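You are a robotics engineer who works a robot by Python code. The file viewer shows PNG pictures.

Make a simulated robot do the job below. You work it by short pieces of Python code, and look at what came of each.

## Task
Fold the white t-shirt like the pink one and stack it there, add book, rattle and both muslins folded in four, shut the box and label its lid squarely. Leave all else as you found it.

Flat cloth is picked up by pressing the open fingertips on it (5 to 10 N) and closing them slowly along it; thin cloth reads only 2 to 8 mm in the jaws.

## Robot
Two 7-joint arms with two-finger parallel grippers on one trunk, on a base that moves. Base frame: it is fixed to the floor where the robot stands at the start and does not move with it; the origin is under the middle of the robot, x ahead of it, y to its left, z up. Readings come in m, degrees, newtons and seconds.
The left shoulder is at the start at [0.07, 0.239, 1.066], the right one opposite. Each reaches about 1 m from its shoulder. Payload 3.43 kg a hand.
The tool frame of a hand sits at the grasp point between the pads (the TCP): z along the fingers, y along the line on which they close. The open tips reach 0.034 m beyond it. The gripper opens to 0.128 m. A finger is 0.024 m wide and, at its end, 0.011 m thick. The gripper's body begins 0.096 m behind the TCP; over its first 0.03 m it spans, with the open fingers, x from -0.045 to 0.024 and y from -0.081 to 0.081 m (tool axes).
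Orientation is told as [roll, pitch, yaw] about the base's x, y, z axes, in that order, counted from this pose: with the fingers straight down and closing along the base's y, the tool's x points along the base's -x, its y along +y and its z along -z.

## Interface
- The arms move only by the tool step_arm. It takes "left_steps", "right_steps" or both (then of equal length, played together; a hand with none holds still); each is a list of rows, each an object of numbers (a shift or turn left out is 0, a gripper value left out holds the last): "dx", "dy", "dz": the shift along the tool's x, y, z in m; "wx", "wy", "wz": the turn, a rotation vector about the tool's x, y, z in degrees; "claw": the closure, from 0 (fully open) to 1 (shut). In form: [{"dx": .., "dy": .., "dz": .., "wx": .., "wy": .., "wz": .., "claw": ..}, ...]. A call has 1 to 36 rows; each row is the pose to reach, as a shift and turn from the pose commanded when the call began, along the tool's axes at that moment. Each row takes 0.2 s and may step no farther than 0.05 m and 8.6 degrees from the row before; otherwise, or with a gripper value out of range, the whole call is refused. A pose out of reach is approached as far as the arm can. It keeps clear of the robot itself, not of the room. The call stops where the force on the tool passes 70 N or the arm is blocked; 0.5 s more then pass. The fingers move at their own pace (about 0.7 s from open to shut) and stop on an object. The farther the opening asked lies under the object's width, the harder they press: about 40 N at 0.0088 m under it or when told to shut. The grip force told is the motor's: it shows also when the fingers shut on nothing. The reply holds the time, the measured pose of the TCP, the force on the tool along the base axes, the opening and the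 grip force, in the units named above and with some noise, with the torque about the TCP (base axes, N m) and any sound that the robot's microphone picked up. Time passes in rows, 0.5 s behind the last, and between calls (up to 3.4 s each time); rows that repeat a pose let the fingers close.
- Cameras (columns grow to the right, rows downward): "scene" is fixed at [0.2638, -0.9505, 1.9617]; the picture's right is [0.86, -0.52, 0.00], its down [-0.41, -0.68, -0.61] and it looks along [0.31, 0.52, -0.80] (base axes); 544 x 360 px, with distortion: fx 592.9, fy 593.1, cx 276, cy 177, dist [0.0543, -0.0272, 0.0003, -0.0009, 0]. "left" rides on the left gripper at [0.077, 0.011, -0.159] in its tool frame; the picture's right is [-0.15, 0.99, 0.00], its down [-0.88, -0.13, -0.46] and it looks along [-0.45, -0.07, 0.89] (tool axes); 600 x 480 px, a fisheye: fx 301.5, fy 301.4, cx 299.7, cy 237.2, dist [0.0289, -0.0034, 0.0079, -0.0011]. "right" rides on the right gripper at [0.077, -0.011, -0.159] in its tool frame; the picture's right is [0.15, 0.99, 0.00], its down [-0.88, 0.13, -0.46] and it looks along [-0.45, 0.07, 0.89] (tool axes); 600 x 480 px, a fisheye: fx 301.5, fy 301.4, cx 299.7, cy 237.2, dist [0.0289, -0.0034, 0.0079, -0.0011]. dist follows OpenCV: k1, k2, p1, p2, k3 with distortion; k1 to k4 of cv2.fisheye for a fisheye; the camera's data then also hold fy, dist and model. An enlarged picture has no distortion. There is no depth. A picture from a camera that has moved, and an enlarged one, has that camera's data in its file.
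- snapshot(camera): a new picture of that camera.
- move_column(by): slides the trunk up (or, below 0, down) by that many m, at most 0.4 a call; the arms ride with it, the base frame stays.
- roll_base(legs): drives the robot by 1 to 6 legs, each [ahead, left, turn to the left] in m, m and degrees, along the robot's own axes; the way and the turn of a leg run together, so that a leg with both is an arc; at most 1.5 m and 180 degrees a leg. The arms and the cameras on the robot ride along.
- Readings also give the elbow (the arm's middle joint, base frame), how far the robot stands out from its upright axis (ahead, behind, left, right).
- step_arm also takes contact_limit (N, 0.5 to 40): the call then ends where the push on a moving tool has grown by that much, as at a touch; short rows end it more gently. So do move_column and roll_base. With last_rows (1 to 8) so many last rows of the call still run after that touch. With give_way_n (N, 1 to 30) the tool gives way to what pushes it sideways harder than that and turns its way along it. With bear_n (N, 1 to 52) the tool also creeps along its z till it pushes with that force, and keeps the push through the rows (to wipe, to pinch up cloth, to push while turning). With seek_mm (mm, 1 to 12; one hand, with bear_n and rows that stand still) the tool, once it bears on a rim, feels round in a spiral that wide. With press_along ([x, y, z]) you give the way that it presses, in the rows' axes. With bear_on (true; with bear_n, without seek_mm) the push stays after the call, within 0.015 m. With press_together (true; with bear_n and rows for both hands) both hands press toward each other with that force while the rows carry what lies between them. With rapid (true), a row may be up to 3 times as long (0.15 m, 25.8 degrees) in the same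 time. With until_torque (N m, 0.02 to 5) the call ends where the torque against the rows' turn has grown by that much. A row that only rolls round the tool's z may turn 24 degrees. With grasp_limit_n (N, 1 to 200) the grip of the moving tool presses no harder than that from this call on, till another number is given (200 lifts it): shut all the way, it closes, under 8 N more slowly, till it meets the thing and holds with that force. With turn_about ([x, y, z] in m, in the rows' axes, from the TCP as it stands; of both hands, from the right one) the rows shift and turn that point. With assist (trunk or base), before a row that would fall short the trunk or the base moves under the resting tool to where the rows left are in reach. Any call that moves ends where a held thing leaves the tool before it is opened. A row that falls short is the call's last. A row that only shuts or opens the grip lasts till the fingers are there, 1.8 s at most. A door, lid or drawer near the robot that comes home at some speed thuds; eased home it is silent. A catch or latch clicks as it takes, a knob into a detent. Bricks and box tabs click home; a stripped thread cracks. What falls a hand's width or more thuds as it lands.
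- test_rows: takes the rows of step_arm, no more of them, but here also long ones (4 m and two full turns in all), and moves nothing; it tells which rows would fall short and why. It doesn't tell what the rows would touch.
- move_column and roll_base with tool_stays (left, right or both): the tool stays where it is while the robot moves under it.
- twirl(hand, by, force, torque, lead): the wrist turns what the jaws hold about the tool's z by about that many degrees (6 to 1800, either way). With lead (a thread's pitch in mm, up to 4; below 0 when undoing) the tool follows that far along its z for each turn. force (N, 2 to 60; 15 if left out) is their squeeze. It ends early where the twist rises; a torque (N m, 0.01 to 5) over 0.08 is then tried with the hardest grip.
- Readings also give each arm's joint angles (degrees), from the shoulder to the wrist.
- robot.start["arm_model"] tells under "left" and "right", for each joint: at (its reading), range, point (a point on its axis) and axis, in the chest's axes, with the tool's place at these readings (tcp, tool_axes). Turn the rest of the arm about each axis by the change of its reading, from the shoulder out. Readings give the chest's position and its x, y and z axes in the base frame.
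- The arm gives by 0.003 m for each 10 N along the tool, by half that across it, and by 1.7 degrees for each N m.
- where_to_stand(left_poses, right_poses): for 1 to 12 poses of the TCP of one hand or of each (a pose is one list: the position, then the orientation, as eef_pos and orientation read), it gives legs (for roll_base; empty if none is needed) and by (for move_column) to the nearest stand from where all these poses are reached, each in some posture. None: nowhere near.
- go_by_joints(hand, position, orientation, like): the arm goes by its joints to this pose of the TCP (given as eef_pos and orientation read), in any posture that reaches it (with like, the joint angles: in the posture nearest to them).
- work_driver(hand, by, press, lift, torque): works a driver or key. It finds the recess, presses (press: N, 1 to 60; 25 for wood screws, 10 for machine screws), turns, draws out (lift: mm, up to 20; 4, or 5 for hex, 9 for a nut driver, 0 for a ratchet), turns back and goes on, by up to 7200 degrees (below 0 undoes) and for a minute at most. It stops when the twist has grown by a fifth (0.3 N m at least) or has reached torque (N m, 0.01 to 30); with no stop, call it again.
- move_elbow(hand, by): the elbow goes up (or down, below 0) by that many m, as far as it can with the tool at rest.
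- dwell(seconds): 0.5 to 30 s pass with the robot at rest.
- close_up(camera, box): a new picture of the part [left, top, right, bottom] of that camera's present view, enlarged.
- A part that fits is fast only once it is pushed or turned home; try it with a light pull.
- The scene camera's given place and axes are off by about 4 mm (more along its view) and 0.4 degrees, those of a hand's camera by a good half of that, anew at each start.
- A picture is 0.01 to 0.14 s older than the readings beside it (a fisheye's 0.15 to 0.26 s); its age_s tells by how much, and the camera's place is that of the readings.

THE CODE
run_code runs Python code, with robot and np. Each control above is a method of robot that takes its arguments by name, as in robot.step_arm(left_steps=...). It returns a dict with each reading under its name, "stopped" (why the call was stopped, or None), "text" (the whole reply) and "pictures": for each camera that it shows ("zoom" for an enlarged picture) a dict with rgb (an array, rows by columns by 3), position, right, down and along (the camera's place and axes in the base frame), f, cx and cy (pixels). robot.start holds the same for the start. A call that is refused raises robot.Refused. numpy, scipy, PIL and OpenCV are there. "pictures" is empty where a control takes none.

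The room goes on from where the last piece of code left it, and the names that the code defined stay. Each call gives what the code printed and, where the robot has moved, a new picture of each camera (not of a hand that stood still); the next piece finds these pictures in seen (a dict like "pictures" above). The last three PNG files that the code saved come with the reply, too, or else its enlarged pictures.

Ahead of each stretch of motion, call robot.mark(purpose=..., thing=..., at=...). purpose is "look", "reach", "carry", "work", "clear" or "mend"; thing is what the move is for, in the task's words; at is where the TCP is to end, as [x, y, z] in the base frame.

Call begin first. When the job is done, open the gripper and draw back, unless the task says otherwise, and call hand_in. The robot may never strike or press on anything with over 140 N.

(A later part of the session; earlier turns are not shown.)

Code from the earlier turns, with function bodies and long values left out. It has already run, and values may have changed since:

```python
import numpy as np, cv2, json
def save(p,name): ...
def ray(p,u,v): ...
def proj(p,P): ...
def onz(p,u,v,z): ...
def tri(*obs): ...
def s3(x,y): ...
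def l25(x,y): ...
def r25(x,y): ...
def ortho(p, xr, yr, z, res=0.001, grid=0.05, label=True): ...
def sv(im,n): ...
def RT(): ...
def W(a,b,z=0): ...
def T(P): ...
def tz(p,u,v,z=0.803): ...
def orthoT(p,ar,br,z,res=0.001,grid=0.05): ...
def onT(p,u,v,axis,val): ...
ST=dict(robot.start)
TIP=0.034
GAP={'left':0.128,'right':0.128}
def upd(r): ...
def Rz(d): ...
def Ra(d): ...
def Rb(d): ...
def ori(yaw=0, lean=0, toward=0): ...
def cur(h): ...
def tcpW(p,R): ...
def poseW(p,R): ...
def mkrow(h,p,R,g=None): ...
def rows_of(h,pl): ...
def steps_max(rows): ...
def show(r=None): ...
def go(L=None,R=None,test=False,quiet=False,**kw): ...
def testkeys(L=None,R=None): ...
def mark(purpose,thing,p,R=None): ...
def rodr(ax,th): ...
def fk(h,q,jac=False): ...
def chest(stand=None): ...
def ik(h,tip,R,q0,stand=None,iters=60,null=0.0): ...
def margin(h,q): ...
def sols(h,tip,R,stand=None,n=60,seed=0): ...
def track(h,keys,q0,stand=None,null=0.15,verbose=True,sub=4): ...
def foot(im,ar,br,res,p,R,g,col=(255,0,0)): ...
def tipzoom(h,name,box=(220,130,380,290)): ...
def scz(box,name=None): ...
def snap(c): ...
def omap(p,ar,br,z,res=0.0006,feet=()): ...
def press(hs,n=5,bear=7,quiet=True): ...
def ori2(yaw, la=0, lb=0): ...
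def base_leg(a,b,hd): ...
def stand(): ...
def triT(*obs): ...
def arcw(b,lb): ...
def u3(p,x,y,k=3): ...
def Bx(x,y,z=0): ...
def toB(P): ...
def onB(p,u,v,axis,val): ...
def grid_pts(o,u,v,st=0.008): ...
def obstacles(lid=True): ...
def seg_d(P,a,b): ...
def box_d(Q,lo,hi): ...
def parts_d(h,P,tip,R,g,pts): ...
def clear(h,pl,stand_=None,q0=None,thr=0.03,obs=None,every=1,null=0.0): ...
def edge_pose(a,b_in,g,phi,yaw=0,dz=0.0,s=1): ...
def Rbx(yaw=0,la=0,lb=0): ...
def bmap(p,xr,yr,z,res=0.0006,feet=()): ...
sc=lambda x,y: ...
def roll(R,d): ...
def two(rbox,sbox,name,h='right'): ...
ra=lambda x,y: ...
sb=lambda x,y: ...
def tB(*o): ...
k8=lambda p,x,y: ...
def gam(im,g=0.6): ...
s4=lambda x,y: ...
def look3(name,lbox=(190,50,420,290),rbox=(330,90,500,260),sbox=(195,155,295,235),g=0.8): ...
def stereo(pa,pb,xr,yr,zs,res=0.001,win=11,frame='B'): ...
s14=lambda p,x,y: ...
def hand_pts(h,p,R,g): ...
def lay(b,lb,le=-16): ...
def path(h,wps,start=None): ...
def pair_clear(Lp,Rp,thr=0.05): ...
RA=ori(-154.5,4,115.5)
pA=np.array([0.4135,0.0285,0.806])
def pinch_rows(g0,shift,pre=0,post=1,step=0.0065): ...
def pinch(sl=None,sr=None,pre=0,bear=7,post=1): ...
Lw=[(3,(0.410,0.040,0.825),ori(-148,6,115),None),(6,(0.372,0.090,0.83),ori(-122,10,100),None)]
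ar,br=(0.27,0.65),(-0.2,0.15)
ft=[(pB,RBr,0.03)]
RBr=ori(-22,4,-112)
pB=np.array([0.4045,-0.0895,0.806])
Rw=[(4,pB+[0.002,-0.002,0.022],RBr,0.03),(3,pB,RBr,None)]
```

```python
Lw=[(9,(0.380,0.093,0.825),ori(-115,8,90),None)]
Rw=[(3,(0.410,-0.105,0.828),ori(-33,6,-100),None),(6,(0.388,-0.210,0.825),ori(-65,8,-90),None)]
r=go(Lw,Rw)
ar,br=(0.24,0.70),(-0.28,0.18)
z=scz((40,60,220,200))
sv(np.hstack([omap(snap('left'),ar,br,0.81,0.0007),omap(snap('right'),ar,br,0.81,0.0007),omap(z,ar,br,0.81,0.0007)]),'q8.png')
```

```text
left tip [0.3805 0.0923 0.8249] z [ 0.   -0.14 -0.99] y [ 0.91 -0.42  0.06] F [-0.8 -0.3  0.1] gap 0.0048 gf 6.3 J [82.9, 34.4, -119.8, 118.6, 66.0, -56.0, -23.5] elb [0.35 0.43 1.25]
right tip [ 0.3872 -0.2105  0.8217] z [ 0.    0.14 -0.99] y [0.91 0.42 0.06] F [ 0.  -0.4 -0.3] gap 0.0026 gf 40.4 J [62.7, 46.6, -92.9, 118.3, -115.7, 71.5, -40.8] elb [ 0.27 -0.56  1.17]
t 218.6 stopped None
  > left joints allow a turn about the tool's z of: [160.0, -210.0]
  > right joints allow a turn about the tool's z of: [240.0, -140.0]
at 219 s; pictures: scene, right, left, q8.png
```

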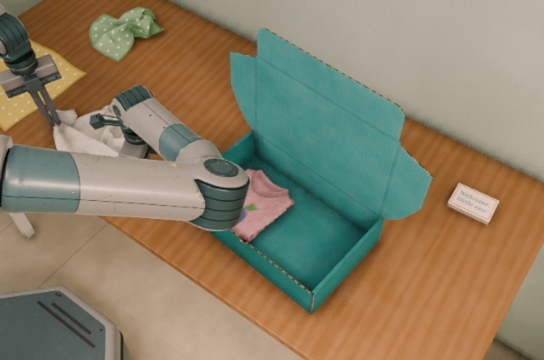

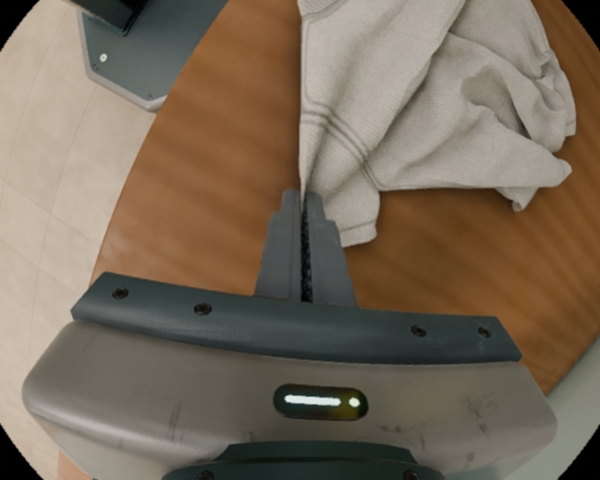

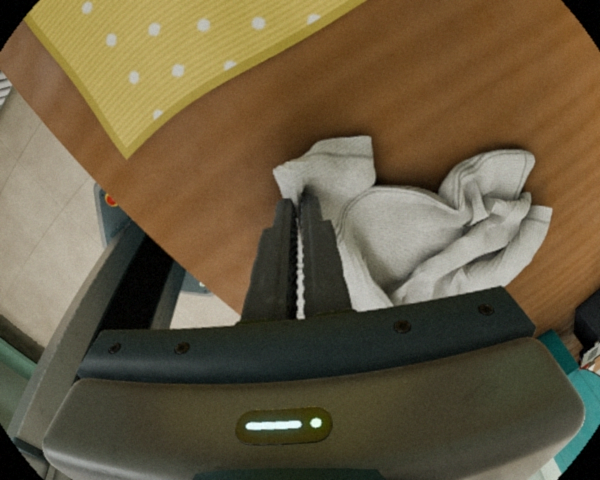

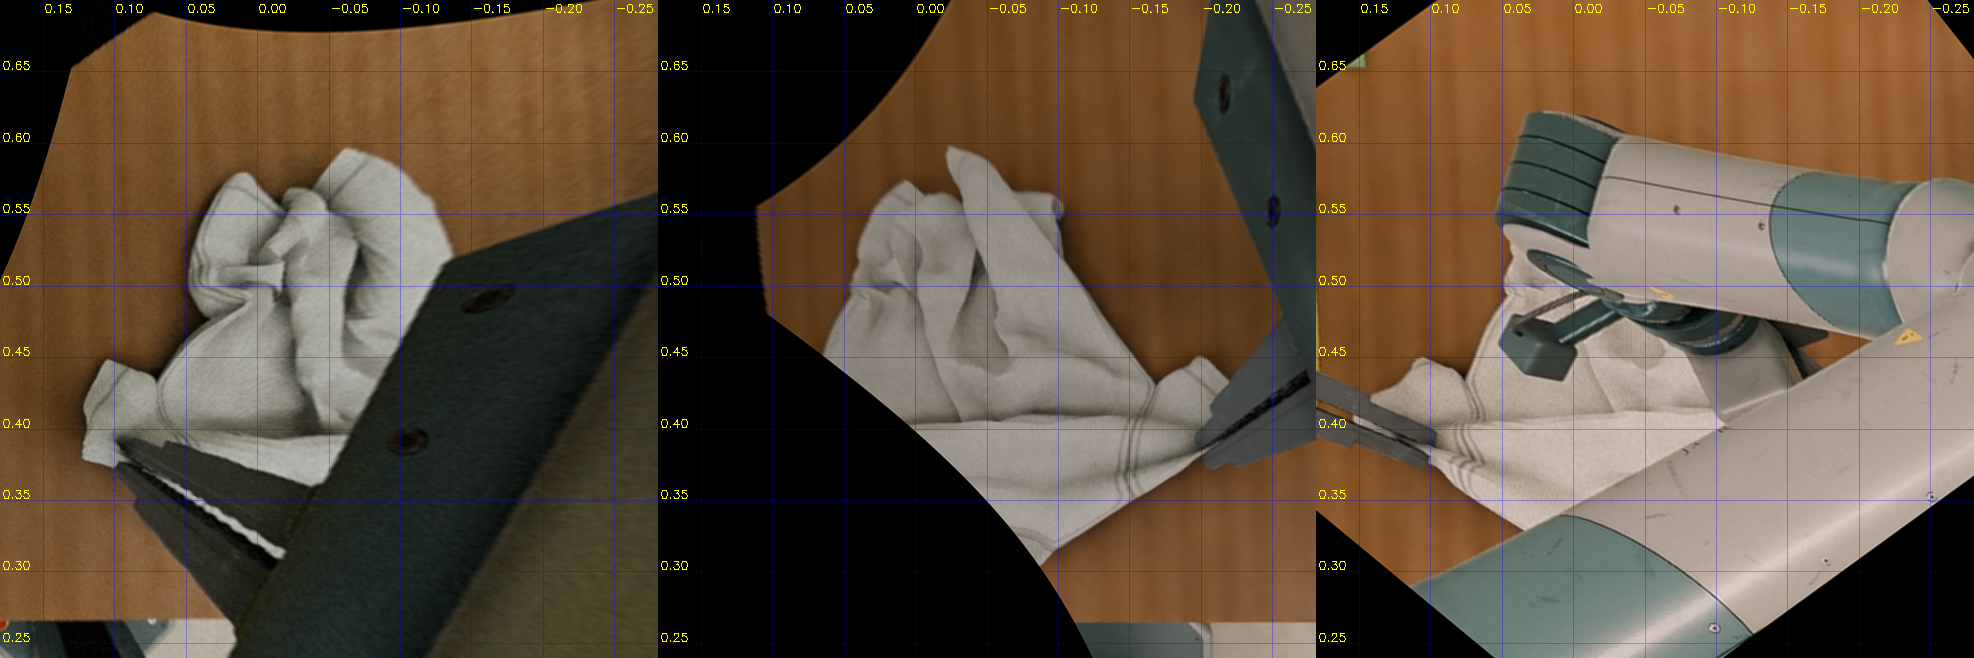

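```python
bc=-0.040; hw=0.152
Lw=[(6,(0.45,bc+hw-0.008,0.95),ori2(-108,-6,10),None),(9,(0.655,bc+hw,1.115),ori2(-100,-20,12),None)]
Rw=[(6,(0.455,bc-hw-0.008,0.95),ori2(-72,-6,-8),None),(9,(0.655,bc-hw,1.115),ori2(-80,-20,-6),None)]
def lay2(b,yaw,lb):
    return [(4,(0.63,b,1.05),ori2(yaw,-20,lb),None),(6,(0.52,b,0.94),ori2(yaw,-12,lb),None),(6,(0.39,b,0.875),ori2(yaw,-6,lb),None)]
go(Lw+lay2(bc+hw,-100,10),Rw+lay2(bc-hw,-80,-6),test=True); clear('right',path('right',Rw+lay2(bc-hw,-80,-6)),thr=0.06)
```

```text
{'left_steps': (31, (np.float64(0.0384), np.float64(1.65))), 'right_steps': (31, (np.float64(0.0378), np.float64(1.71)))}
every row is in reach
right ikerr 0.0001 margin(deg,joint,row) (18, 4, 31) qend [  66.   45.  -91.  126. -120.   79.  -18.] elb [ 0.29 -0.55  1.18] | {'lid-body': (0.058, 22), 'lid-block': (0.053, 21)}
at 219 s; pictures: scene
```

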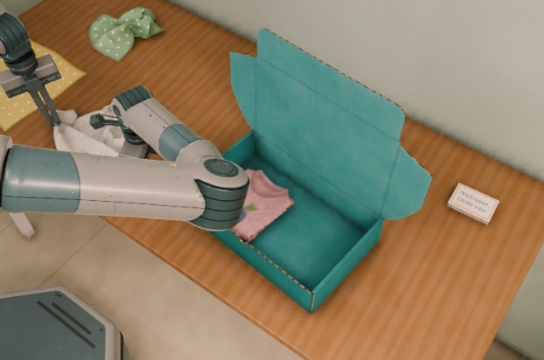

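```python
mark('mend','white t-shirt',(0.655,bc+hw,1.115))
r=go(Lw,Rw)
z=scz((50,0,250,170)); sv(cv2.resize(z['rgb'],None,fx=2,fy=2,interpolation=cv2.INTER_CUBIC),'q9.png')
```

```text
left tip [0.6561 0.1131 1.1135] z [ 0.33 -0.21 -0.92] y [ 0.92 -0.16  0.36] F [-0.8  0.2 -1.3] gap 0.0048 gf 5.5 J [104.8, 34.8, -105.2, 93.1, 91.4, -61.8, -42.8] elb [0.35 0.43 1.4 ]
right tip [ 0.6561 -0.1931  1.1156] z [ 0.34  0.1  -0.93] y [0.92 0.17 0.35] F [-0.5  0.8 -1.1] gap 0.0026 gf 40.4 J [89.4, 35.0, -80.3, 93.6, -103.9, 83.5, -42.5] elb [ 0.36 -0.49  1.32]
t 222.5 stopped None
  > left joints allow a turn about the tool's z of: [120.0, -230.0]
  > right joints allow a turn about the tool's z of: [220.0, -130.0]
at 223 s; pictures: scene, right, left, q9.png
```

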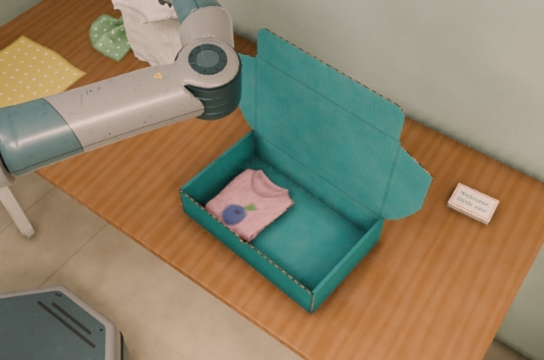

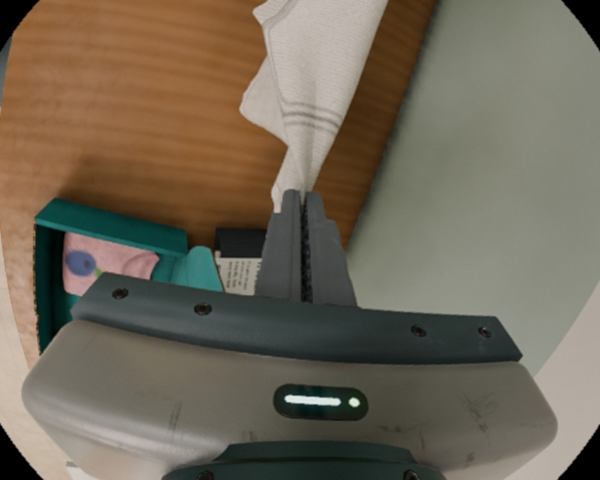

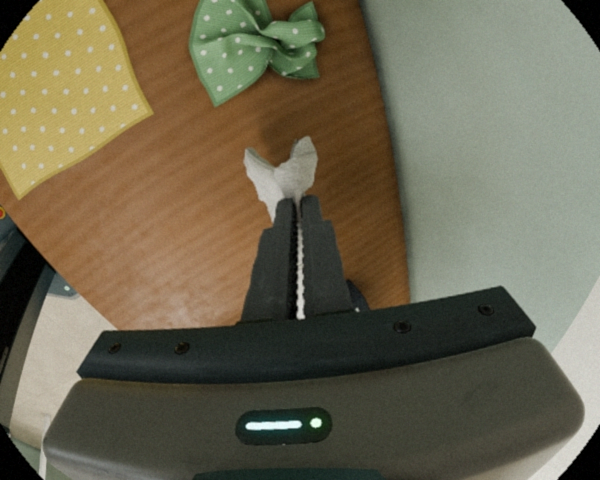

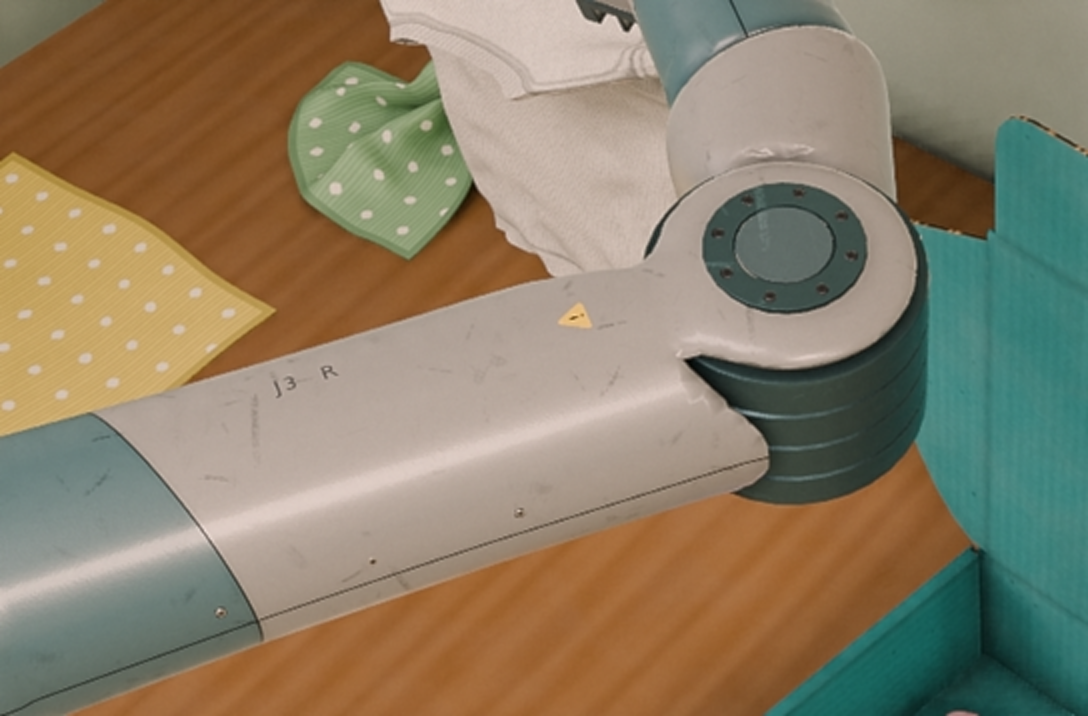

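```python
RD=seen['right']
print(triT((RD,253,11),(z,655/2,75/2)),triT((RD,253,11),(z,515/2,97/2)))
print([tz(z,515/2,97/2,h) for h in(1.04,1.06,1.08,1.10)])
a1=robot.close_up(camera='right',box=[220,0,400,200])['pictures']['zoom']; save(a1,'q1.png')
```

```text
(array([ 0.6117, -0.1133,  1.1108]), [0.0401, 0.0401]) (array([ 0.5919, -0.0751,  1.0867]), [0.0028, 0.0028])
[array([ 0.6321, -0.0294,  1.04  ]), array([ 0.6155, -0.05  ,  1.06  ]), array([ 0.599 , -0.0705,  1.08  ]), array([ 0.5825, -0.0911,  1.1   ])]
at 224 s; pictures: q1.png
```

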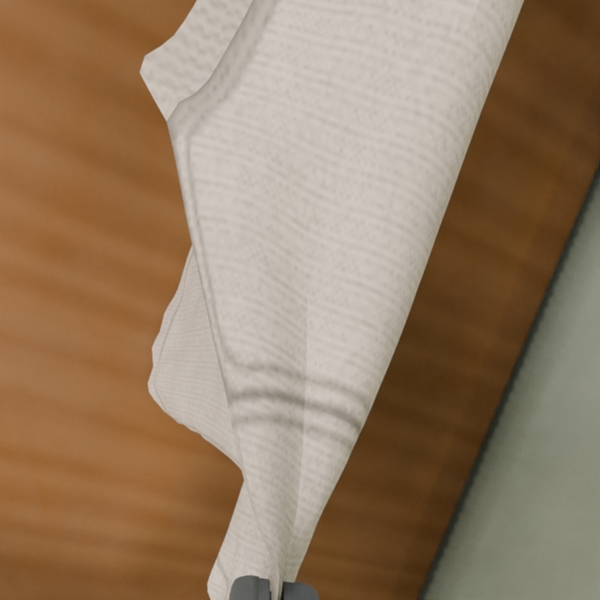

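```python
def lay2(b,yaw,lb):
    return [(3,(0.705,b,1.095),ori2(yaw,-22,lb),None),(5,(0.625,b,1.048),ori2(yaw,-20,lb),None),(6,(0.505,b,0.96),ori2(yaw,-12,lb),None),(7,(0.378,b,0.862),ori2(yaw,-4,lb),None),(4,(0.380,b,0.816),ori2(yaw,0,lb),None)]
Lw=lay2(bc+hw,-105,10); Rw=lay2(bc-hw,-75,-6)
go(Lw,Rw,test=True); clear('right',path('right',Rw),thr=0.05)
r=go(Lw,Rw)
ar,br=(0.24,0.72),(-0.28,0.18)
z=scz((40,60,220,200))
sv(np.hstack([omap(snap('left'),ar,br,0.807,0.0007),omap(snap('right'),ar,br,0.807,0.0007),omap(z,ar,br,0.807,0.0007)]),'q2.png')
```

```text
{'left_steps': (25, (np.float64(0.0274), np.float64(2.18))), 'right_steps': (25, (np.float64(0.0274), np.float64(1.9)))}
every row is in reach
right ikerr 0.0001 margin(deg,joint,row) (17, 4, 20) qend [  62.   43.  -94.  118. -118.   74.  -27.] elb [ 0.29 -0.54  1.16] | {}
left tip [0.3804 0.1133 0.8155] z [ 0.   -0.18 -0.98] y [ 0.97 -0.26  0.05] F [-0.4 -0.3  0.6] gap 0.0044 gf 5.1 J [81.3, 38.6, -119.4, 118.4, 65.4, -53.7, -17.7] elb [0.33 0.45 1.25]
right tip [ 0.3787 -0.1919  0.8159] z [-0.    0.1  -0.99] y [0.97 0.26 0.03] F [-0.4 -0.7  0.1] gap 0.0026 gf 39.6 J [62.5, 43.0, -93.8, 118.9, -117.9, 74.8, -26.2] elb [ 0.28 -0.54  1.16]
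t 230.0 stopped None
  > left joints allow a turn about the tool's z of: [170.0, -230.0]
  > right joints allow a turn about the tool's z of: [230.0, -170.0]
at 230 s; pictures: scene, right, left, q2.png
```

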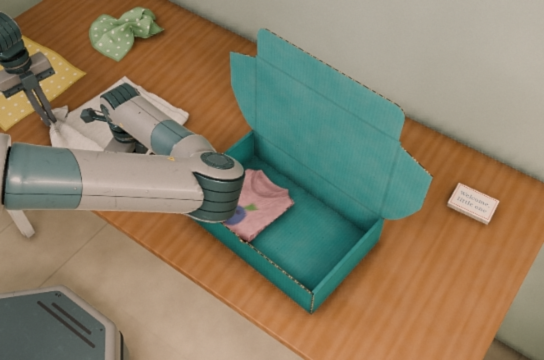

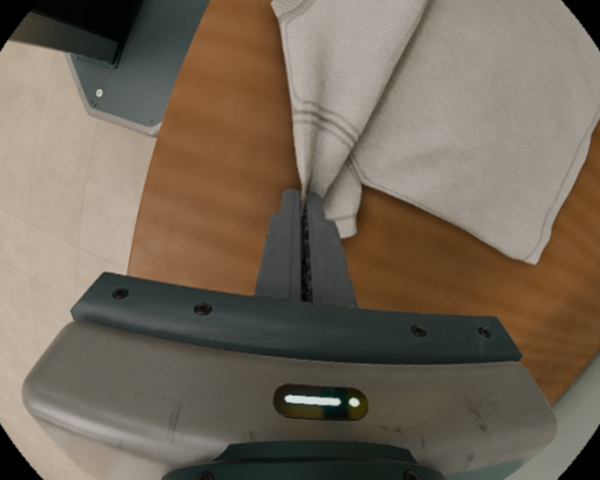

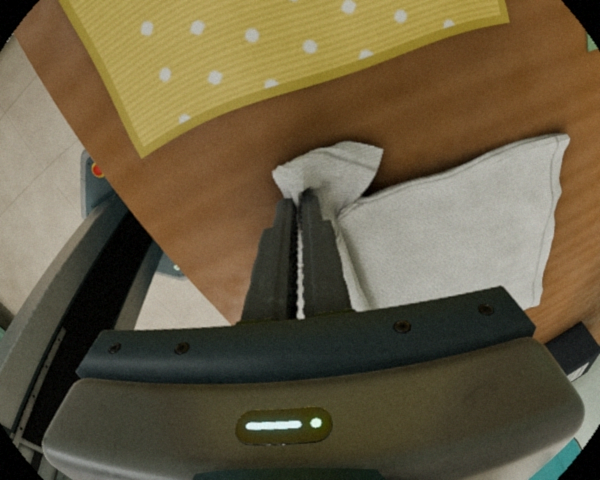

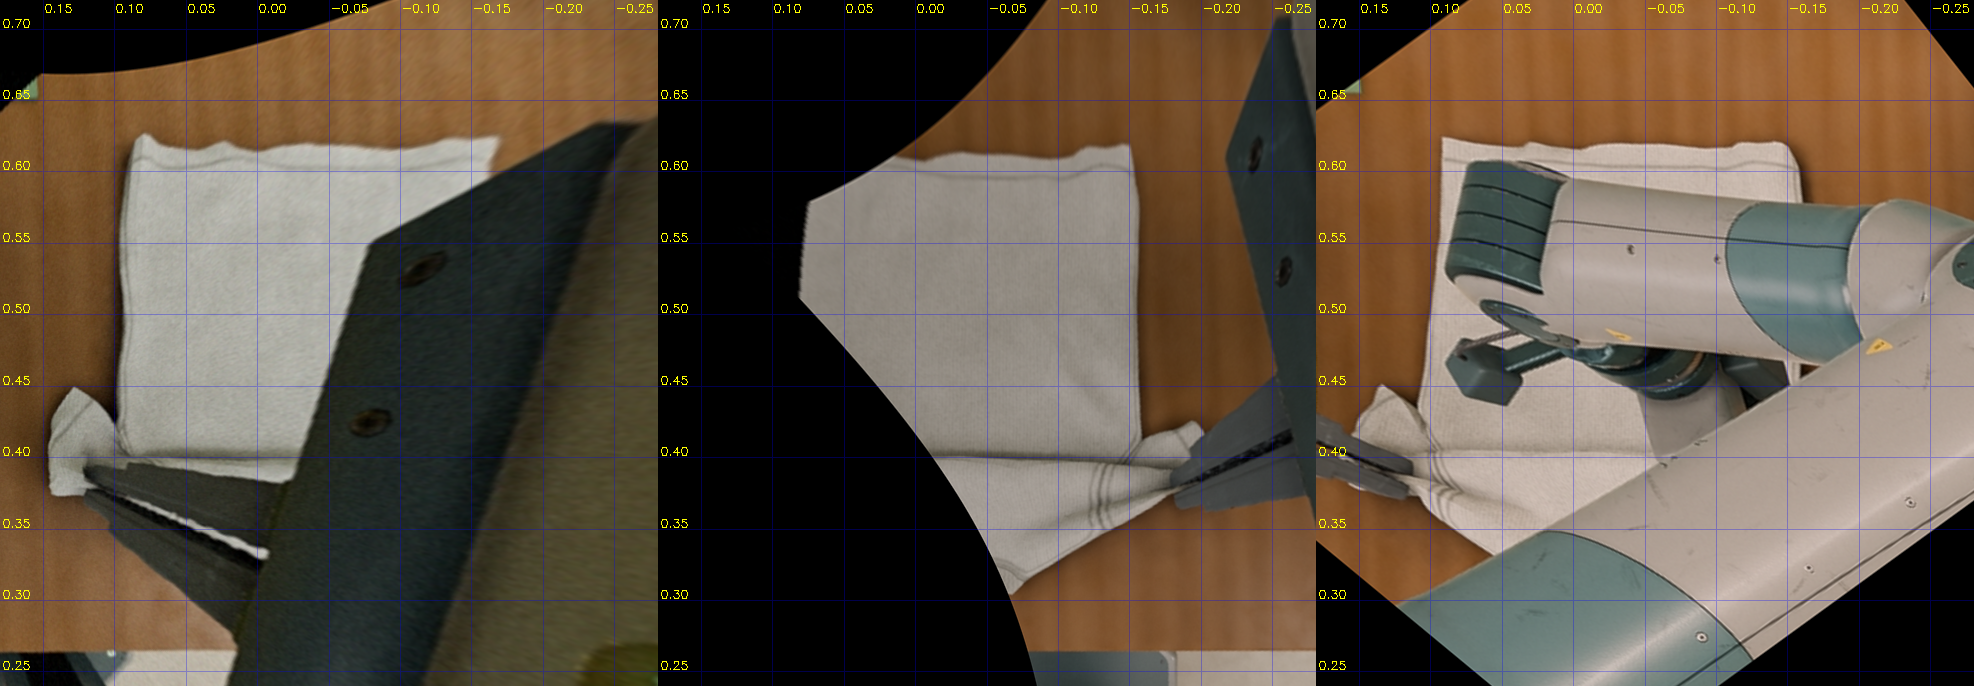

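```python
Lw=[(5,(0.345,0.115,0.812),ori2(-112,-12,10),None),(3,(0.341,0.117,0.817),ori2(-112,-16,10),0.024),(4,(0.335,0.125,0.87),ori2(-105,-12,8),0.03)]
Rw=[(5,(0.345,-0.193,0.812),ori2(-68,-12,-6),None),(3,(0.341,-0.195,0.817),ori2(-68,-16,-6),0.024),(4,(0.335,-0.203,0.87),ori2(-60,-12,-4),0.03)]
r=go(Lw,Rw)
ar,br=(0.22,0.70),(-0.28,0.2)
z=scz((40,60,220,200))
sv(np.hstack([omap(snap('left'),ar,br,0.807,0.0007),omap(snap('right'),ar,br,0.807,0.0007)]),'q3.png')
```

```text
left tip [0.3357 0.1237 0.8696] z [ 0.2  -0.14 -0.97] y [ 0.94 -0.26  0.23] F [-0.5  0.1 -0.5] gap 0.0303 gf 0.0 J [80.7, 42.5, -117.9, 137.9, 44.8, -68.6, 0.3] elb [0.31 0.48 1.25]
right tip [ 0.3353 -0.2029  0.8703] z [ 0.21  0.08 -0.98] y [0.84 0.49 0.22] F [-0.5 -0.5 -0.6] gap 0.0296 gf 0.0 J [65.0, 46.7, -98.3, 138.6, -133.9, 82.6, -24.6] elb [ 0.27 -0.56  1.18]
t 233.7 stopped None
  > left joints allow a turn about the tool's z of: [190.0, -220.0]
  > right joints allow a turn about the tool's z of: [230.0, -180.0]
at 234 s; pictures: scene, right, left, q3.png
```

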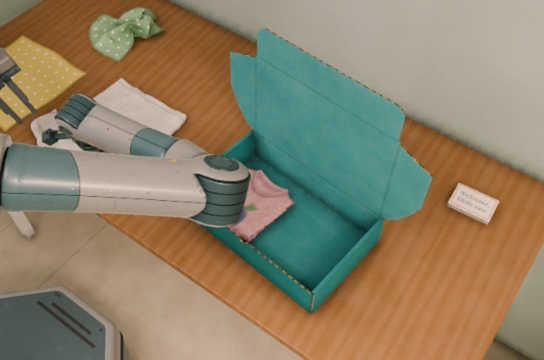

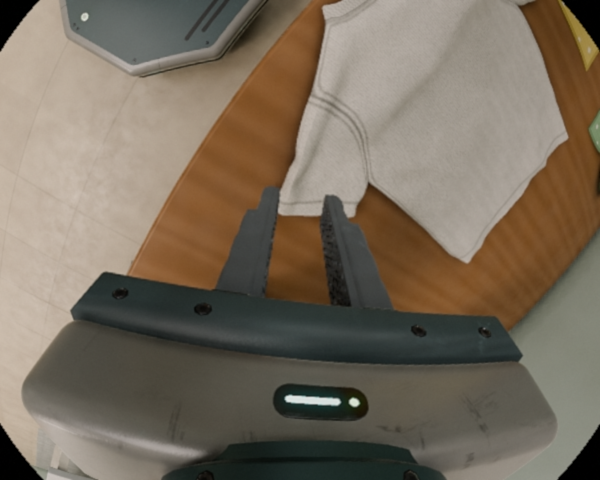

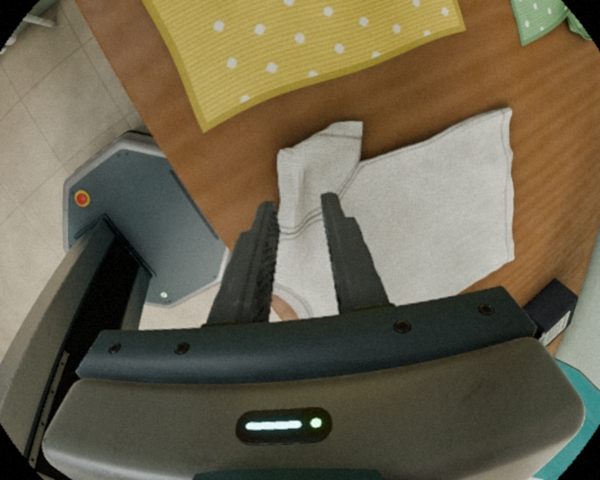

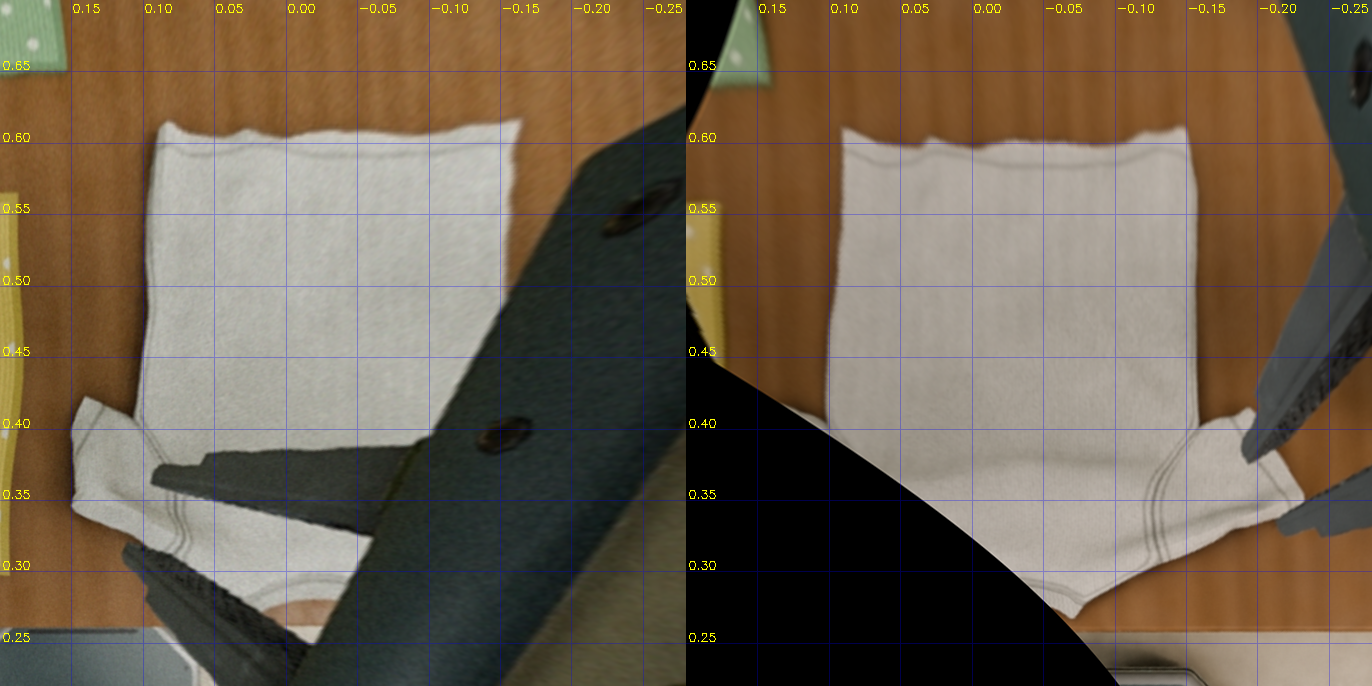

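```python
import inspect
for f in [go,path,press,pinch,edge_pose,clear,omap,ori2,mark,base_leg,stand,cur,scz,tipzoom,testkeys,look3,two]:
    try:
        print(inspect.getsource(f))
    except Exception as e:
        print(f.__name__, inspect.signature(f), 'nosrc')
p=snap('scene')
im=omap(p,(0.2,0.95),(-0.4,0.55),0.802,0.001) if True else None
print(type(im))
```

```text
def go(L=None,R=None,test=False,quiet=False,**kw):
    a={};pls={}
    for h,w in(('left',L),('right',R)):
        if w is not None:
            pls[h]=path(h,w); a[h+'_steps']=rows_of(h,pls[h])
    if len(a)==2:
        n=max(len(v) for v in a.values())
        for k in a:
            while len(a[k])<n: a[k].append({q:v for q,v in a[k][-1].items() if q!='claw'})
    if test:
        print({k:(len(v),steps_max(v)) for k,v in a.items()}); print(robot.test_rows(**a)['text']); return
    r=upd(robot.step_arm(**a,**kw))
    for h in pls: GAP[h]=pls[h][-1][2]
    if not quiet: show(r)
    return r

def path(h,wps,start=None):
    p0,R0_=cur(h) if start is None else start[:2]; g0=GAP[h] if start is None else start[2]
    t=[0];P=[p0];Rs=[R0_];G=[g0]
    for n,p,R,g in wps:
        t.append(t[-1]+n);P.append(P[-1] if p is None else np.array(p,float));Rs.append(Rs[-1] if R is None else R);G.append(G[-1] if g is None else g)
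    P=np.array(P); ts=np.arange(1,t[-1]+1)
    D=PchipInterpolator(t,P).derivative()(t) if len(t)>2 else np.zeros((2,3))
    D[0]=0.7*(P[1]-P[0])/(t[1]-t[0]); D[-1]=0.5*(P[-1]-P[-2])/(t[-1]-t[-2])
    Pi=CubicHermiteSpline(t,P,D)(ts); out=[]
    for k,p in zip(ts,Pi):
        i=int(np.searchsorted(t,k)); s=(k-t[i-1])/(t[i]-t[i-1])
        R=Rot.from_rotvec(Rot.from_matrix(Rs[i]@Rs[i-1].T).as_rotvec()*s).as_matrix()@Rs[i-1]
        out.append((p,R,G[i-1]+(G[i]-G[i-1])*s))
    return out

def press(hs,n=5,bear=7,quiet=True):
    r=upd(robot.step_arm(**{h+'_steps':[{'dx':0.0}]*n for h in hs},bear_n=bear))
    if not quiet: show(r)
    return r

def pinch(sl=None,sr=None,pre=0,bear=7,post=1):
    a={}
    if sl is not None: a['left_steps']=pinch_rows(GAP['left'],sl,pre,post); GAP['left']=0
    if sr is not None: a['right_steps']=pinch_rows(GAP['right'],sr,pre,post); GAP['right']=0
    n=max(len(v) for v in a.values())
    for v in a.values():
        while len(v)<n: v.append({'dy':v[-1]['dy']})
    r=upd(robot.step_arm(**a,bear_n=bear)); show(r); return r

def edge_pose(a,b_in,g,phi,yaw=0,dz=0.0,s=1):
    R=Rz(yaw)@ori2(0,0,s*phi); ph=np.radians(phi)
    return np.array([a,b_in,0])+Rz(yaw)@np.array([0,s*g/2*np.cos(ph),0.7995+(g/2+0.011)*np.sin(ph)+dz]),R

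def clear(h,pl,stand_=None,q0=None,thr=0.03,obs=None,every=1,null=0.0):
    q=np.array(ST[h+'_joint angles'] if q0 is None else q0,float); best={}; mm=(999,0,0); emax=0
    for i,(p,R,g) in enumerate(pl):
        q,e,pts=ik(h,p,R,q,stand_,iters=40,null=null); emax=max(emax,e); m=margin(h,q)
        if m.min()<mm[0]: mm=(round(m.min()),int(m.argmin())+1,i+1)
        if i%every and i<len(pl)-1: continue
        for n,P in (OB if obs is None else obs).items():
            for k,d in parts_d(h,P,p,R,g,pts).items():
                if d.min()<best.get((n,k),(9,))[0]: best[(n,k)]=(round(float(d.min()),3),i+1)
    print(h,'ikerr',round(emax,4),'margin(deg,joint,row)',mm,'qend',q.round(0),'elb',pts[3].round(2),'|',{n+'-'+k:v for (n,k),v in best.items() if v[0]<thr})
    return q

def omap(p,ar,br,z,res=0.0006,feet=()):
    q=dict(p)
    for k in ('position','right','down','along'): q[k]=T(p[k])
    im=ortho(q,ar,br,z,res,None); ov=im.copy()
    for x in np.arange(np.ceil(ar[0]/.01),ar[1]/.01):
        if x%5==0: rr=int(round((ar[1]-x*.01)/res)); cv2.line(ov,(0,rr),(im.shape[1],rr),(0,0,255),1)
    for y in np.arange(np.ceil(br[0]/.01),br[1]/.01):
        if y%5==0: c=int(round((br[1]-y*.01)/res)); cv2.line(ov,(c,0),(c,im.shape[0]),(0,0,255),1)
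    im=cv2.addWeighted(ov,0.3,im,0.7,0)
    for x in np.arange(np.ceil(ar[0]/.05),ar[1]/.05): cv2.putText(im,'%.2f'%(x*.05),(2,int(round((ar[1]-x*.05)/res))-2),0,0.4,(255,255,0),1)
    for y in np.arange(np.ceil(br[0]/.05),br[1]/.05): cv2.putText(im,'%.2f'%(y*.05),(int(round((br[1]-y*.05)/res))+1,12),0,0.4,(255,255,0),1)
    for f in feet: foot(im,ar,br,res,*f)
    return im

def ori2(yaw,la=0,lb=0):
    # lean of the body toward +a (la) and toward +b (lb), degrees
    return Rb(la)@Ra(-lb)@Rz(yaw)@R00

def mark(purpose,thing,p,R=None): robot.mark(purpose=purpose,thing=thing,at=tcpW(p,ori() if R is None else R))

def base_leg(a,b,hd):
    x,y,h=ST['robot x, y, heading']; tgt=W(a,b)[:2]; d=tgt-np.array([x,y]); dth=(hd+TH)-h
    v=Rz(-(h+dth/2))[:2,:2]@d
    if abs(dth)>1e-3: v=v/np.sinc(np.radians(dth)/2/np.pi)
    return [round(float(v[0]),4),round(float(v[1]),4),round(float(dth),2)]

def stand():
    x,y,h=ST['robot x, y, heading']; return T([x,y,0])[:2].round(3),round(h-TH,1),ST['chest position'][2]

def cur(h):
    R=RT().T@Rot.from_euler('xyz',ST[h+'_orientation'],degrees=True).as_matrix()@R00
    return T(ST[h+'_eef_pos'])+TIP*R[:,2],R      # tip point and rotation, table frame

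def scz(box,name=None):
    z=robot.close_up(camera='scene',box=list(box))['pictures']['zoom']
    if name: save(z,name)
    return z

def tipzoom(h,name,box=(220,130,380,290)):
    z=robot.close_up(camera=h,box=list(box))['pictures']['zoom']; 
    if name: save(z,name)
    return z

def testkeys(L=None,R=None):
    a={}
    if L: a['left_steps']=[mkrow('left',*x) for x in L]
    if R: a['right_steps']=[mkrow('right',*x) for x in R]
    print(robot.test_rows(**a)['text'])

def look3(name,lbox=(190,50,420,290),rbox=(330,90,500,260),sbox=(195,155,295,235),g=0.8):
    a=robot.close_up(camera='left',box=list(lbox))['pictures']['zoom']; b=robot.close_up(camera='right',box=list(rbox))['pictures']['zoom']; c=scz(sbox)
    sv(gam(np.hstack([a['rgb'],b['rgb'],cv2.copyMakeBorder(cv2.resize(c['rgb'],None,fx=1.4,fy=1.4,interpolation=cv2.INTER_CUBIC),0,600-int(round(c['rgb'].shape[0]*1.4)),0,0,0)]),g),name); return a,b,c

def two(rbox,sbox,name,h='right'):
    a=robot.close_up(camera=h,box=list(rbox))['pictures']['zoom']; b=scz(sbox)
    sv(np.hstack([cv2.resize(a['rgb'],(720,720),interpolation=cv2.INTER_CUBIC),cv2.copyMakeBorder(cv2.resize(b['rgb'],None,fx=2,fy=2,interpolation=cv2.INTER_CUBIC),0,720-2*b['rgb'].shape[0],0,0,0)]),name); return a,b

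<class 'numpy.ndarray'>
at 234 s; pictures: none, as the robot has not moved
```

```python
ps=snap('scene'); save(ps,'s0.png')
z=scz((120,110,330,270)); 
sv(omap(z,(0.22,0.70),(-0.32,0.25),0.802,0.0006),'s1.png')
pl=snap('left'); pr=snap('right')
sv(np.hstack([pl['rgb'],pr['rgb']]),'s2.png')
print(TIP)
print(stand(), ST['left_joint angles'], ST['right_joint angles'])
```

```text
0.034
(array([-0.081, -0.03 ]), 0.0, 1.3141) [80.7, 42.5, -117.9, 137.9, 44.8, -68.6, 0.3] [65.0, 46.7, -98.3, 138.6, -133.9, 82.6, -24.6]
at 234 s; pictures: s0.png, s1.png, s2.png
```

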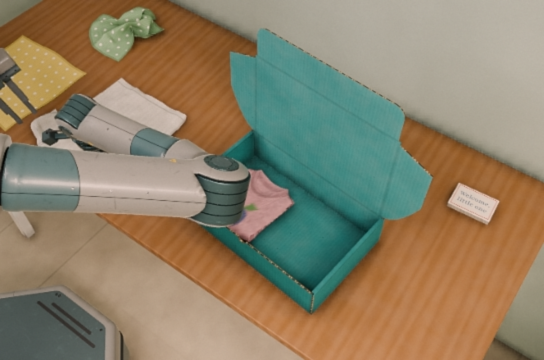

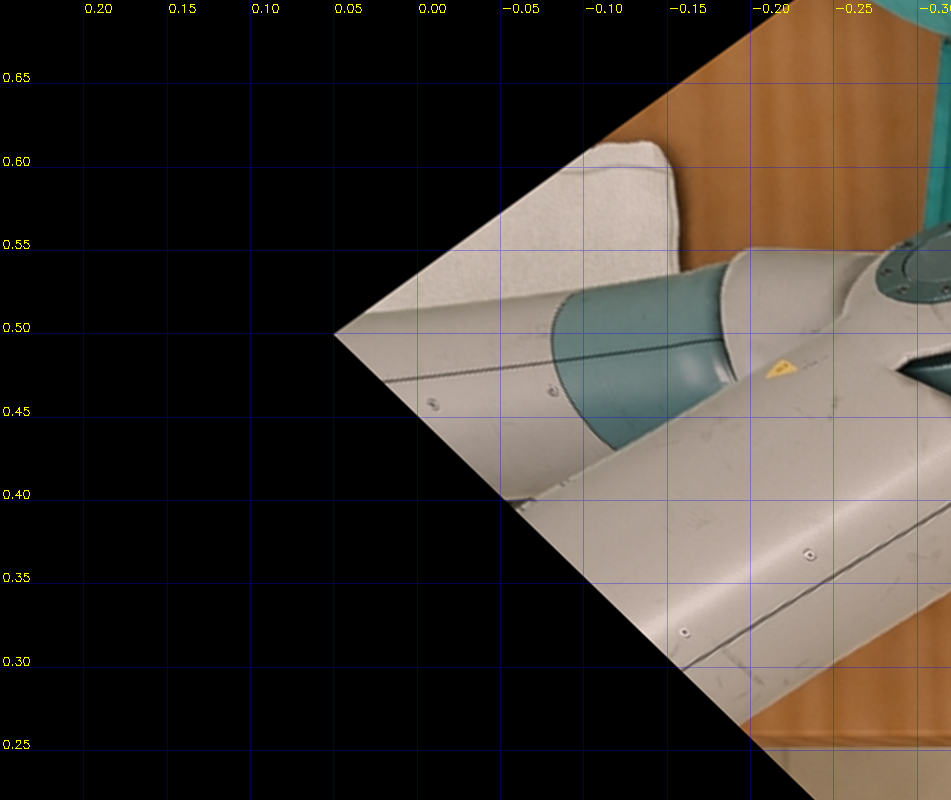

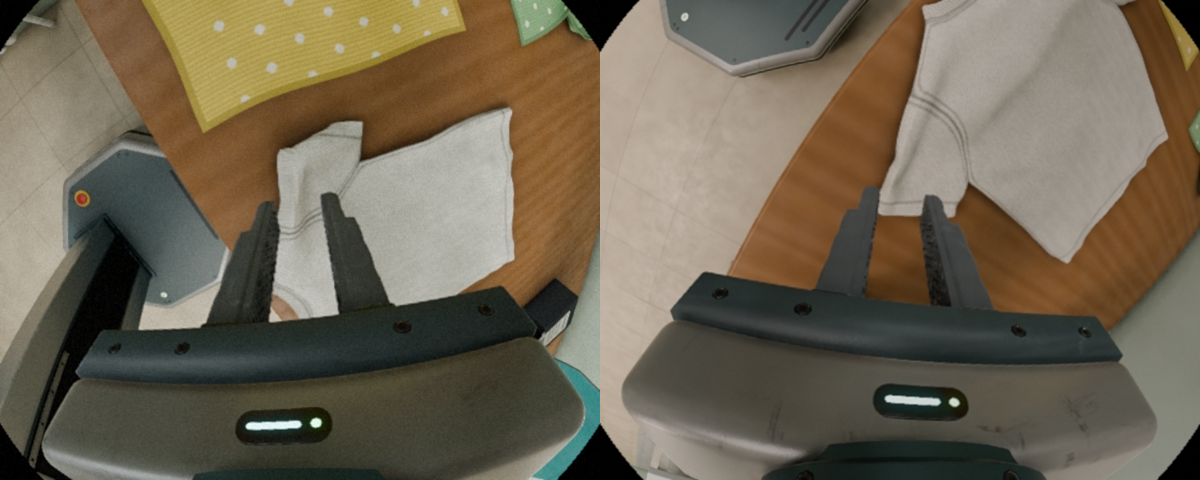

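```python
a=omap(pl,(0.22,0.68),(-0.28,0.22),0.802,0.0006); b=omap(pr,(0.22,0.68),(-0.28,0.22),0.802,0.0006)
sv(np.hstack([a,b]),'s1.png')
```

```text
at 234 s; pictures: s1.png
```

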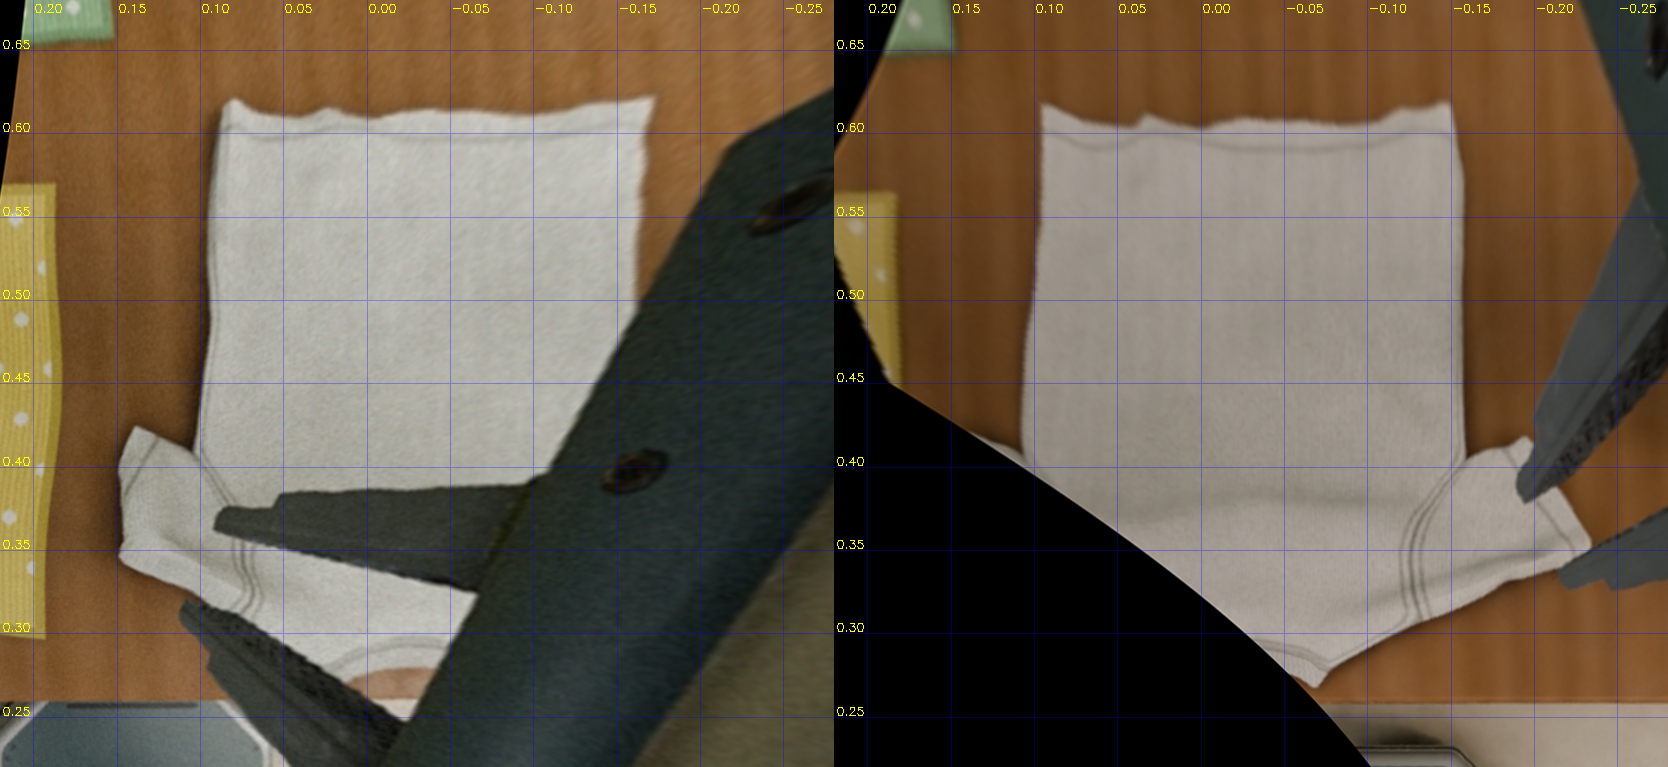

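```python
def arms_clear(Lp,Rp,stand_=None,qL=None,qR=None):
    qL=np.array(ST['left_joint angles'] if qL is None else qL,float); qR=np.array(ST['right_joint angles'] if qR is None else qR,float); best=(9,)
    for i,(a,b) in enumerate(zip(Lp,Rp)):
        qL,e,pL=ik('left',a[0],a[1],qL,stand_,iters=30); qR,e,pR=ik('right',b[0],b[1],qR,stand_,iters=30)
        segs=[(pL[1],pL[3],.07),(pL[3],pL[4],.062),(pL[4],pL[5],.055),(pL[5],a[0]-.18*a[1][:,2],.05)]
        for j,(u,v,r_) in enumerate(segs):
            P=np.linspace(u,v,8)
            for k,d in parts_d('right',P,*b,pR).items():
                if d.min()-r_<best[0]: best=(round(float(d.min()-r_),3),'Lseg%d'%j,k,i+1)
        for k,d in parts_d('right',hand_pts('left',*a),*b,pR).items():
            if d.min()<best[0]: best=(round(float(d.min()),3),'Lhand',k,i+1)
    print('arm-arm',best)
LA=[(8,(0.45,0.06,0.885),ori2(-55,-8,10),0.03),(8,(0.58,-0.10,0.87),ori2(-5,-3,6),0.03),(3,(0.596,-0.130,0.84),ori2(0,0,2),0.03)]
RA=[(8,(0.355,-0.20,0.865),ori2(-15,-6,-3),0.032),(8,(0.368,-0.196,0.855),ori2(28,0,0),0.032),(3,(0.3706,-0.195,0.84),ori2(28),0.032)]
LF=[(2,(0.596,-0.13,0.803),ori2(0),0.0),(4,(0.596,-0.114,0.812),ori2(0,0,7),0),(4,(0.596,-0.102,0.824),ori2(0,0,20),0),(4,(0.596,-0.088,0.823),ori2(0,0,36),0),(6,(0.596,-0.05,0.84),ori2(0,0,30),0.026)]
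RF=[(2,(0.364,-0.183,0.803),ori2(28),0.0),(4,(0.364,-0.16,0.842),ori2(18,0,5),0),(4,(0.364,-0.095,0.868),ori2(0,0,13),0),(4,(0.364,-0.035,0.828),ori2(-22,0,30),0),(6,(0.364,0.01,0.855),ori2(-20,0,24),0.024)]
LA2=[(6,(0.596,0.02,0.86),ori2(0,0,12),0.03),(6,(0.596,0.071,0.803),ori2(0),0.03),(6,(0.596,0.03,0.823),ori2(0,0,-36),0.0),(6,(0.596,-0.01,0.84),ori2(0,0,-30),0.026)]
RA2=[(6,(0.375,0.08,0.86),ori2(-10,-3,5),0.03),(6,(0.378,0.125,0.803),ori2(0,-4,-6),0.03),(6,(0.378,-0.005,0.826),ori2(0,-4,-32),0.0),(6,(0.378,-0.05,0.85),ori2(0,-4,-25),0.024)]
pL=path('left',LA+LF+LA2); pR=path('right',RA+RF+RA2)
for st in [(-0.081,-0.03,0,1.314),(-0.075,-0.03,-12,1.314),(-0.04,-0.03,-15,1.314),(-0.02,0,-20,1.314)]:
    print(st); clear('left',pL,st,every=4); clear('right',pR,st,every=4); arms_clear(pL,pR,st)
```

```text
(-0.081, -0.03, 0, 1.314)
left ikerr 0.0002 margin(deg,joint,row) (9, 4, 1) qend [  73.  -13. -106.   37.   72.  -94.   55.] elb [0.38 0.09 1.19] | {}
right ikerr 0.0001 margin(deg,joint,row) (7, 4, 1) qend [  71.   35. -104.  120. -122.   52.  -89.] elb [ 0.33 -0.49  1.19] | {}
arm-arm (0.036, 'Lseg1', 'wrist', 35)
(-0.075, -0.03, -12, 1.314)
left ikerr 0.0001 margin(deg,joint,row) (1, 4, 1) qend [  75.    8. -105.   61.   74.  -97.   70.] elb [0.45 0.13 1.2 ] | {}
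right ikerr 0.0001 margin(deg,joint,row) (6, 2, 39) qend [  72.   22. -104.  112. -115.   52.  -97.] elb [ 0.29 -0.48  1.18] | {}
arm-arm (0.05, 'Lhand', 'block', 63)
(-0.04, -0.03, -15, 1.314)
left ikerr 0.0516 margin(deg,joint,row) (0, 4, 1) qend [  74.   15. -103.   74.   73.  -99.   78.] elb [0.5  0.16 1.19] | {}
right ikerr 0.0001 margin(deg,joint,row) (3, 2, 39) qend [  72.   20. -107.  116. -118.   53.  -93.] elb [ 0.31 -0.49  1.18] | {}
arm-arm (0.05, 'Lhand', 'block', 63)
(-0.02, 0, -20, 1.314)
left ikerr 0.0893 margin(deg,joint,row) (0, 4, 1) qend [  72.   19. -100.   79.   73. -102.   84.] elb [0.53 0.17 1.18] | {}
right ikerr 0.0001 margin(deg,joint,row) (2, 2, 39) qend [  72.   19. -108.  117. -117.   52.  -97.] elb [ 0.29 -0.48  1.18] | {}
arm-arm (0.05, 'Lhand', 'block', 63)
at 234 s; pictures: none, as the robot has not moved
```

```python
kl=[(w[1],w[2]) for w in LA+LF+LA2]; kr=[(w[1],w[2]) for w in RA+RF+RA2]
testkeys(kl,kr)
```

```text
every row is in reach
at 234 s; pictures: scene
```

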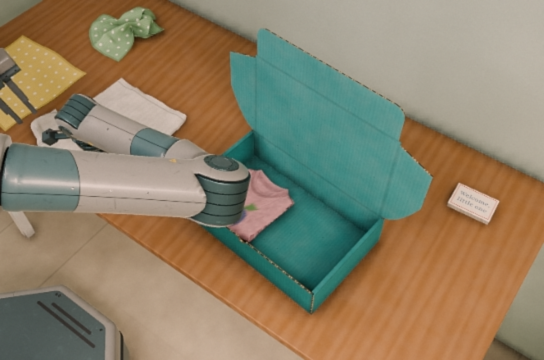

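```python
LA=[(7,(0.45,0.06,0.885),ori2(-55,-8,10),0.03),(7,(0.58,-0.10,0.868),ori2(-5,-3,6),0.03),(3,(0.596,-0.130,0.84),ori2(0,0,2),0.03)]
RA=[(7,(0.355,-0.20,0.865),ori2(-15,-6,-3),0.032),(7,(0.368,-0.196,0.855),ori2(28,0,0),0.032),(3,(0.3706,-0.195,0.84),ori2(28),0.032)]
mark('reach','white t-shirt',(0.596,-0.130,0.805))
r=go(LA,RA)
ar,br=(0.26,0.68),(-0.28,0.14)
ft=[((0.596,-0.130,0.8),ori2(0),0.03),((0.3706,-0.195,0.8),ori2(28),0.032)]
sv(np.hstack([omap(snap('left'),ar,br,0.803,0.0005,ft),omap(snap('right'),ar,br,0.803,0.0005,ft)]),'o1.png')
```

```text
left tip [ 0.5969 -0.1284  0.8408] z [ 0.01 -0.03 -1.  ] y [-0.01  1.   -0.03] F [-0.7  0.1  0. ] gap 0.0303 gf 0.1 J [72.9, -4.3, -92.8, 52.8, 77.5, -76.7, 58.9] elb [0.39 0.15 1.19]
right tip [ 0.3708 -0.1954  0.8395] z [ 0. -0. -1.] y [-0.47  0.88 -0.01] F [-0.6 -0.1 -0.3] gap 0.0296 gf 0.1 J [79.7, 37.5, -113.1, 122.0, -114.2, 70.7, -117.4] elb [ 0.34 -0.51  1.24]
t 238.3 stopped None
  > left joints allow a turn about the tool's z of: [230.0, -120.0]
  > right joints allow a turn about the tool's z of: [320.0, -70.0]
at 238 s; pictures: scene, right, left, o1.png
```

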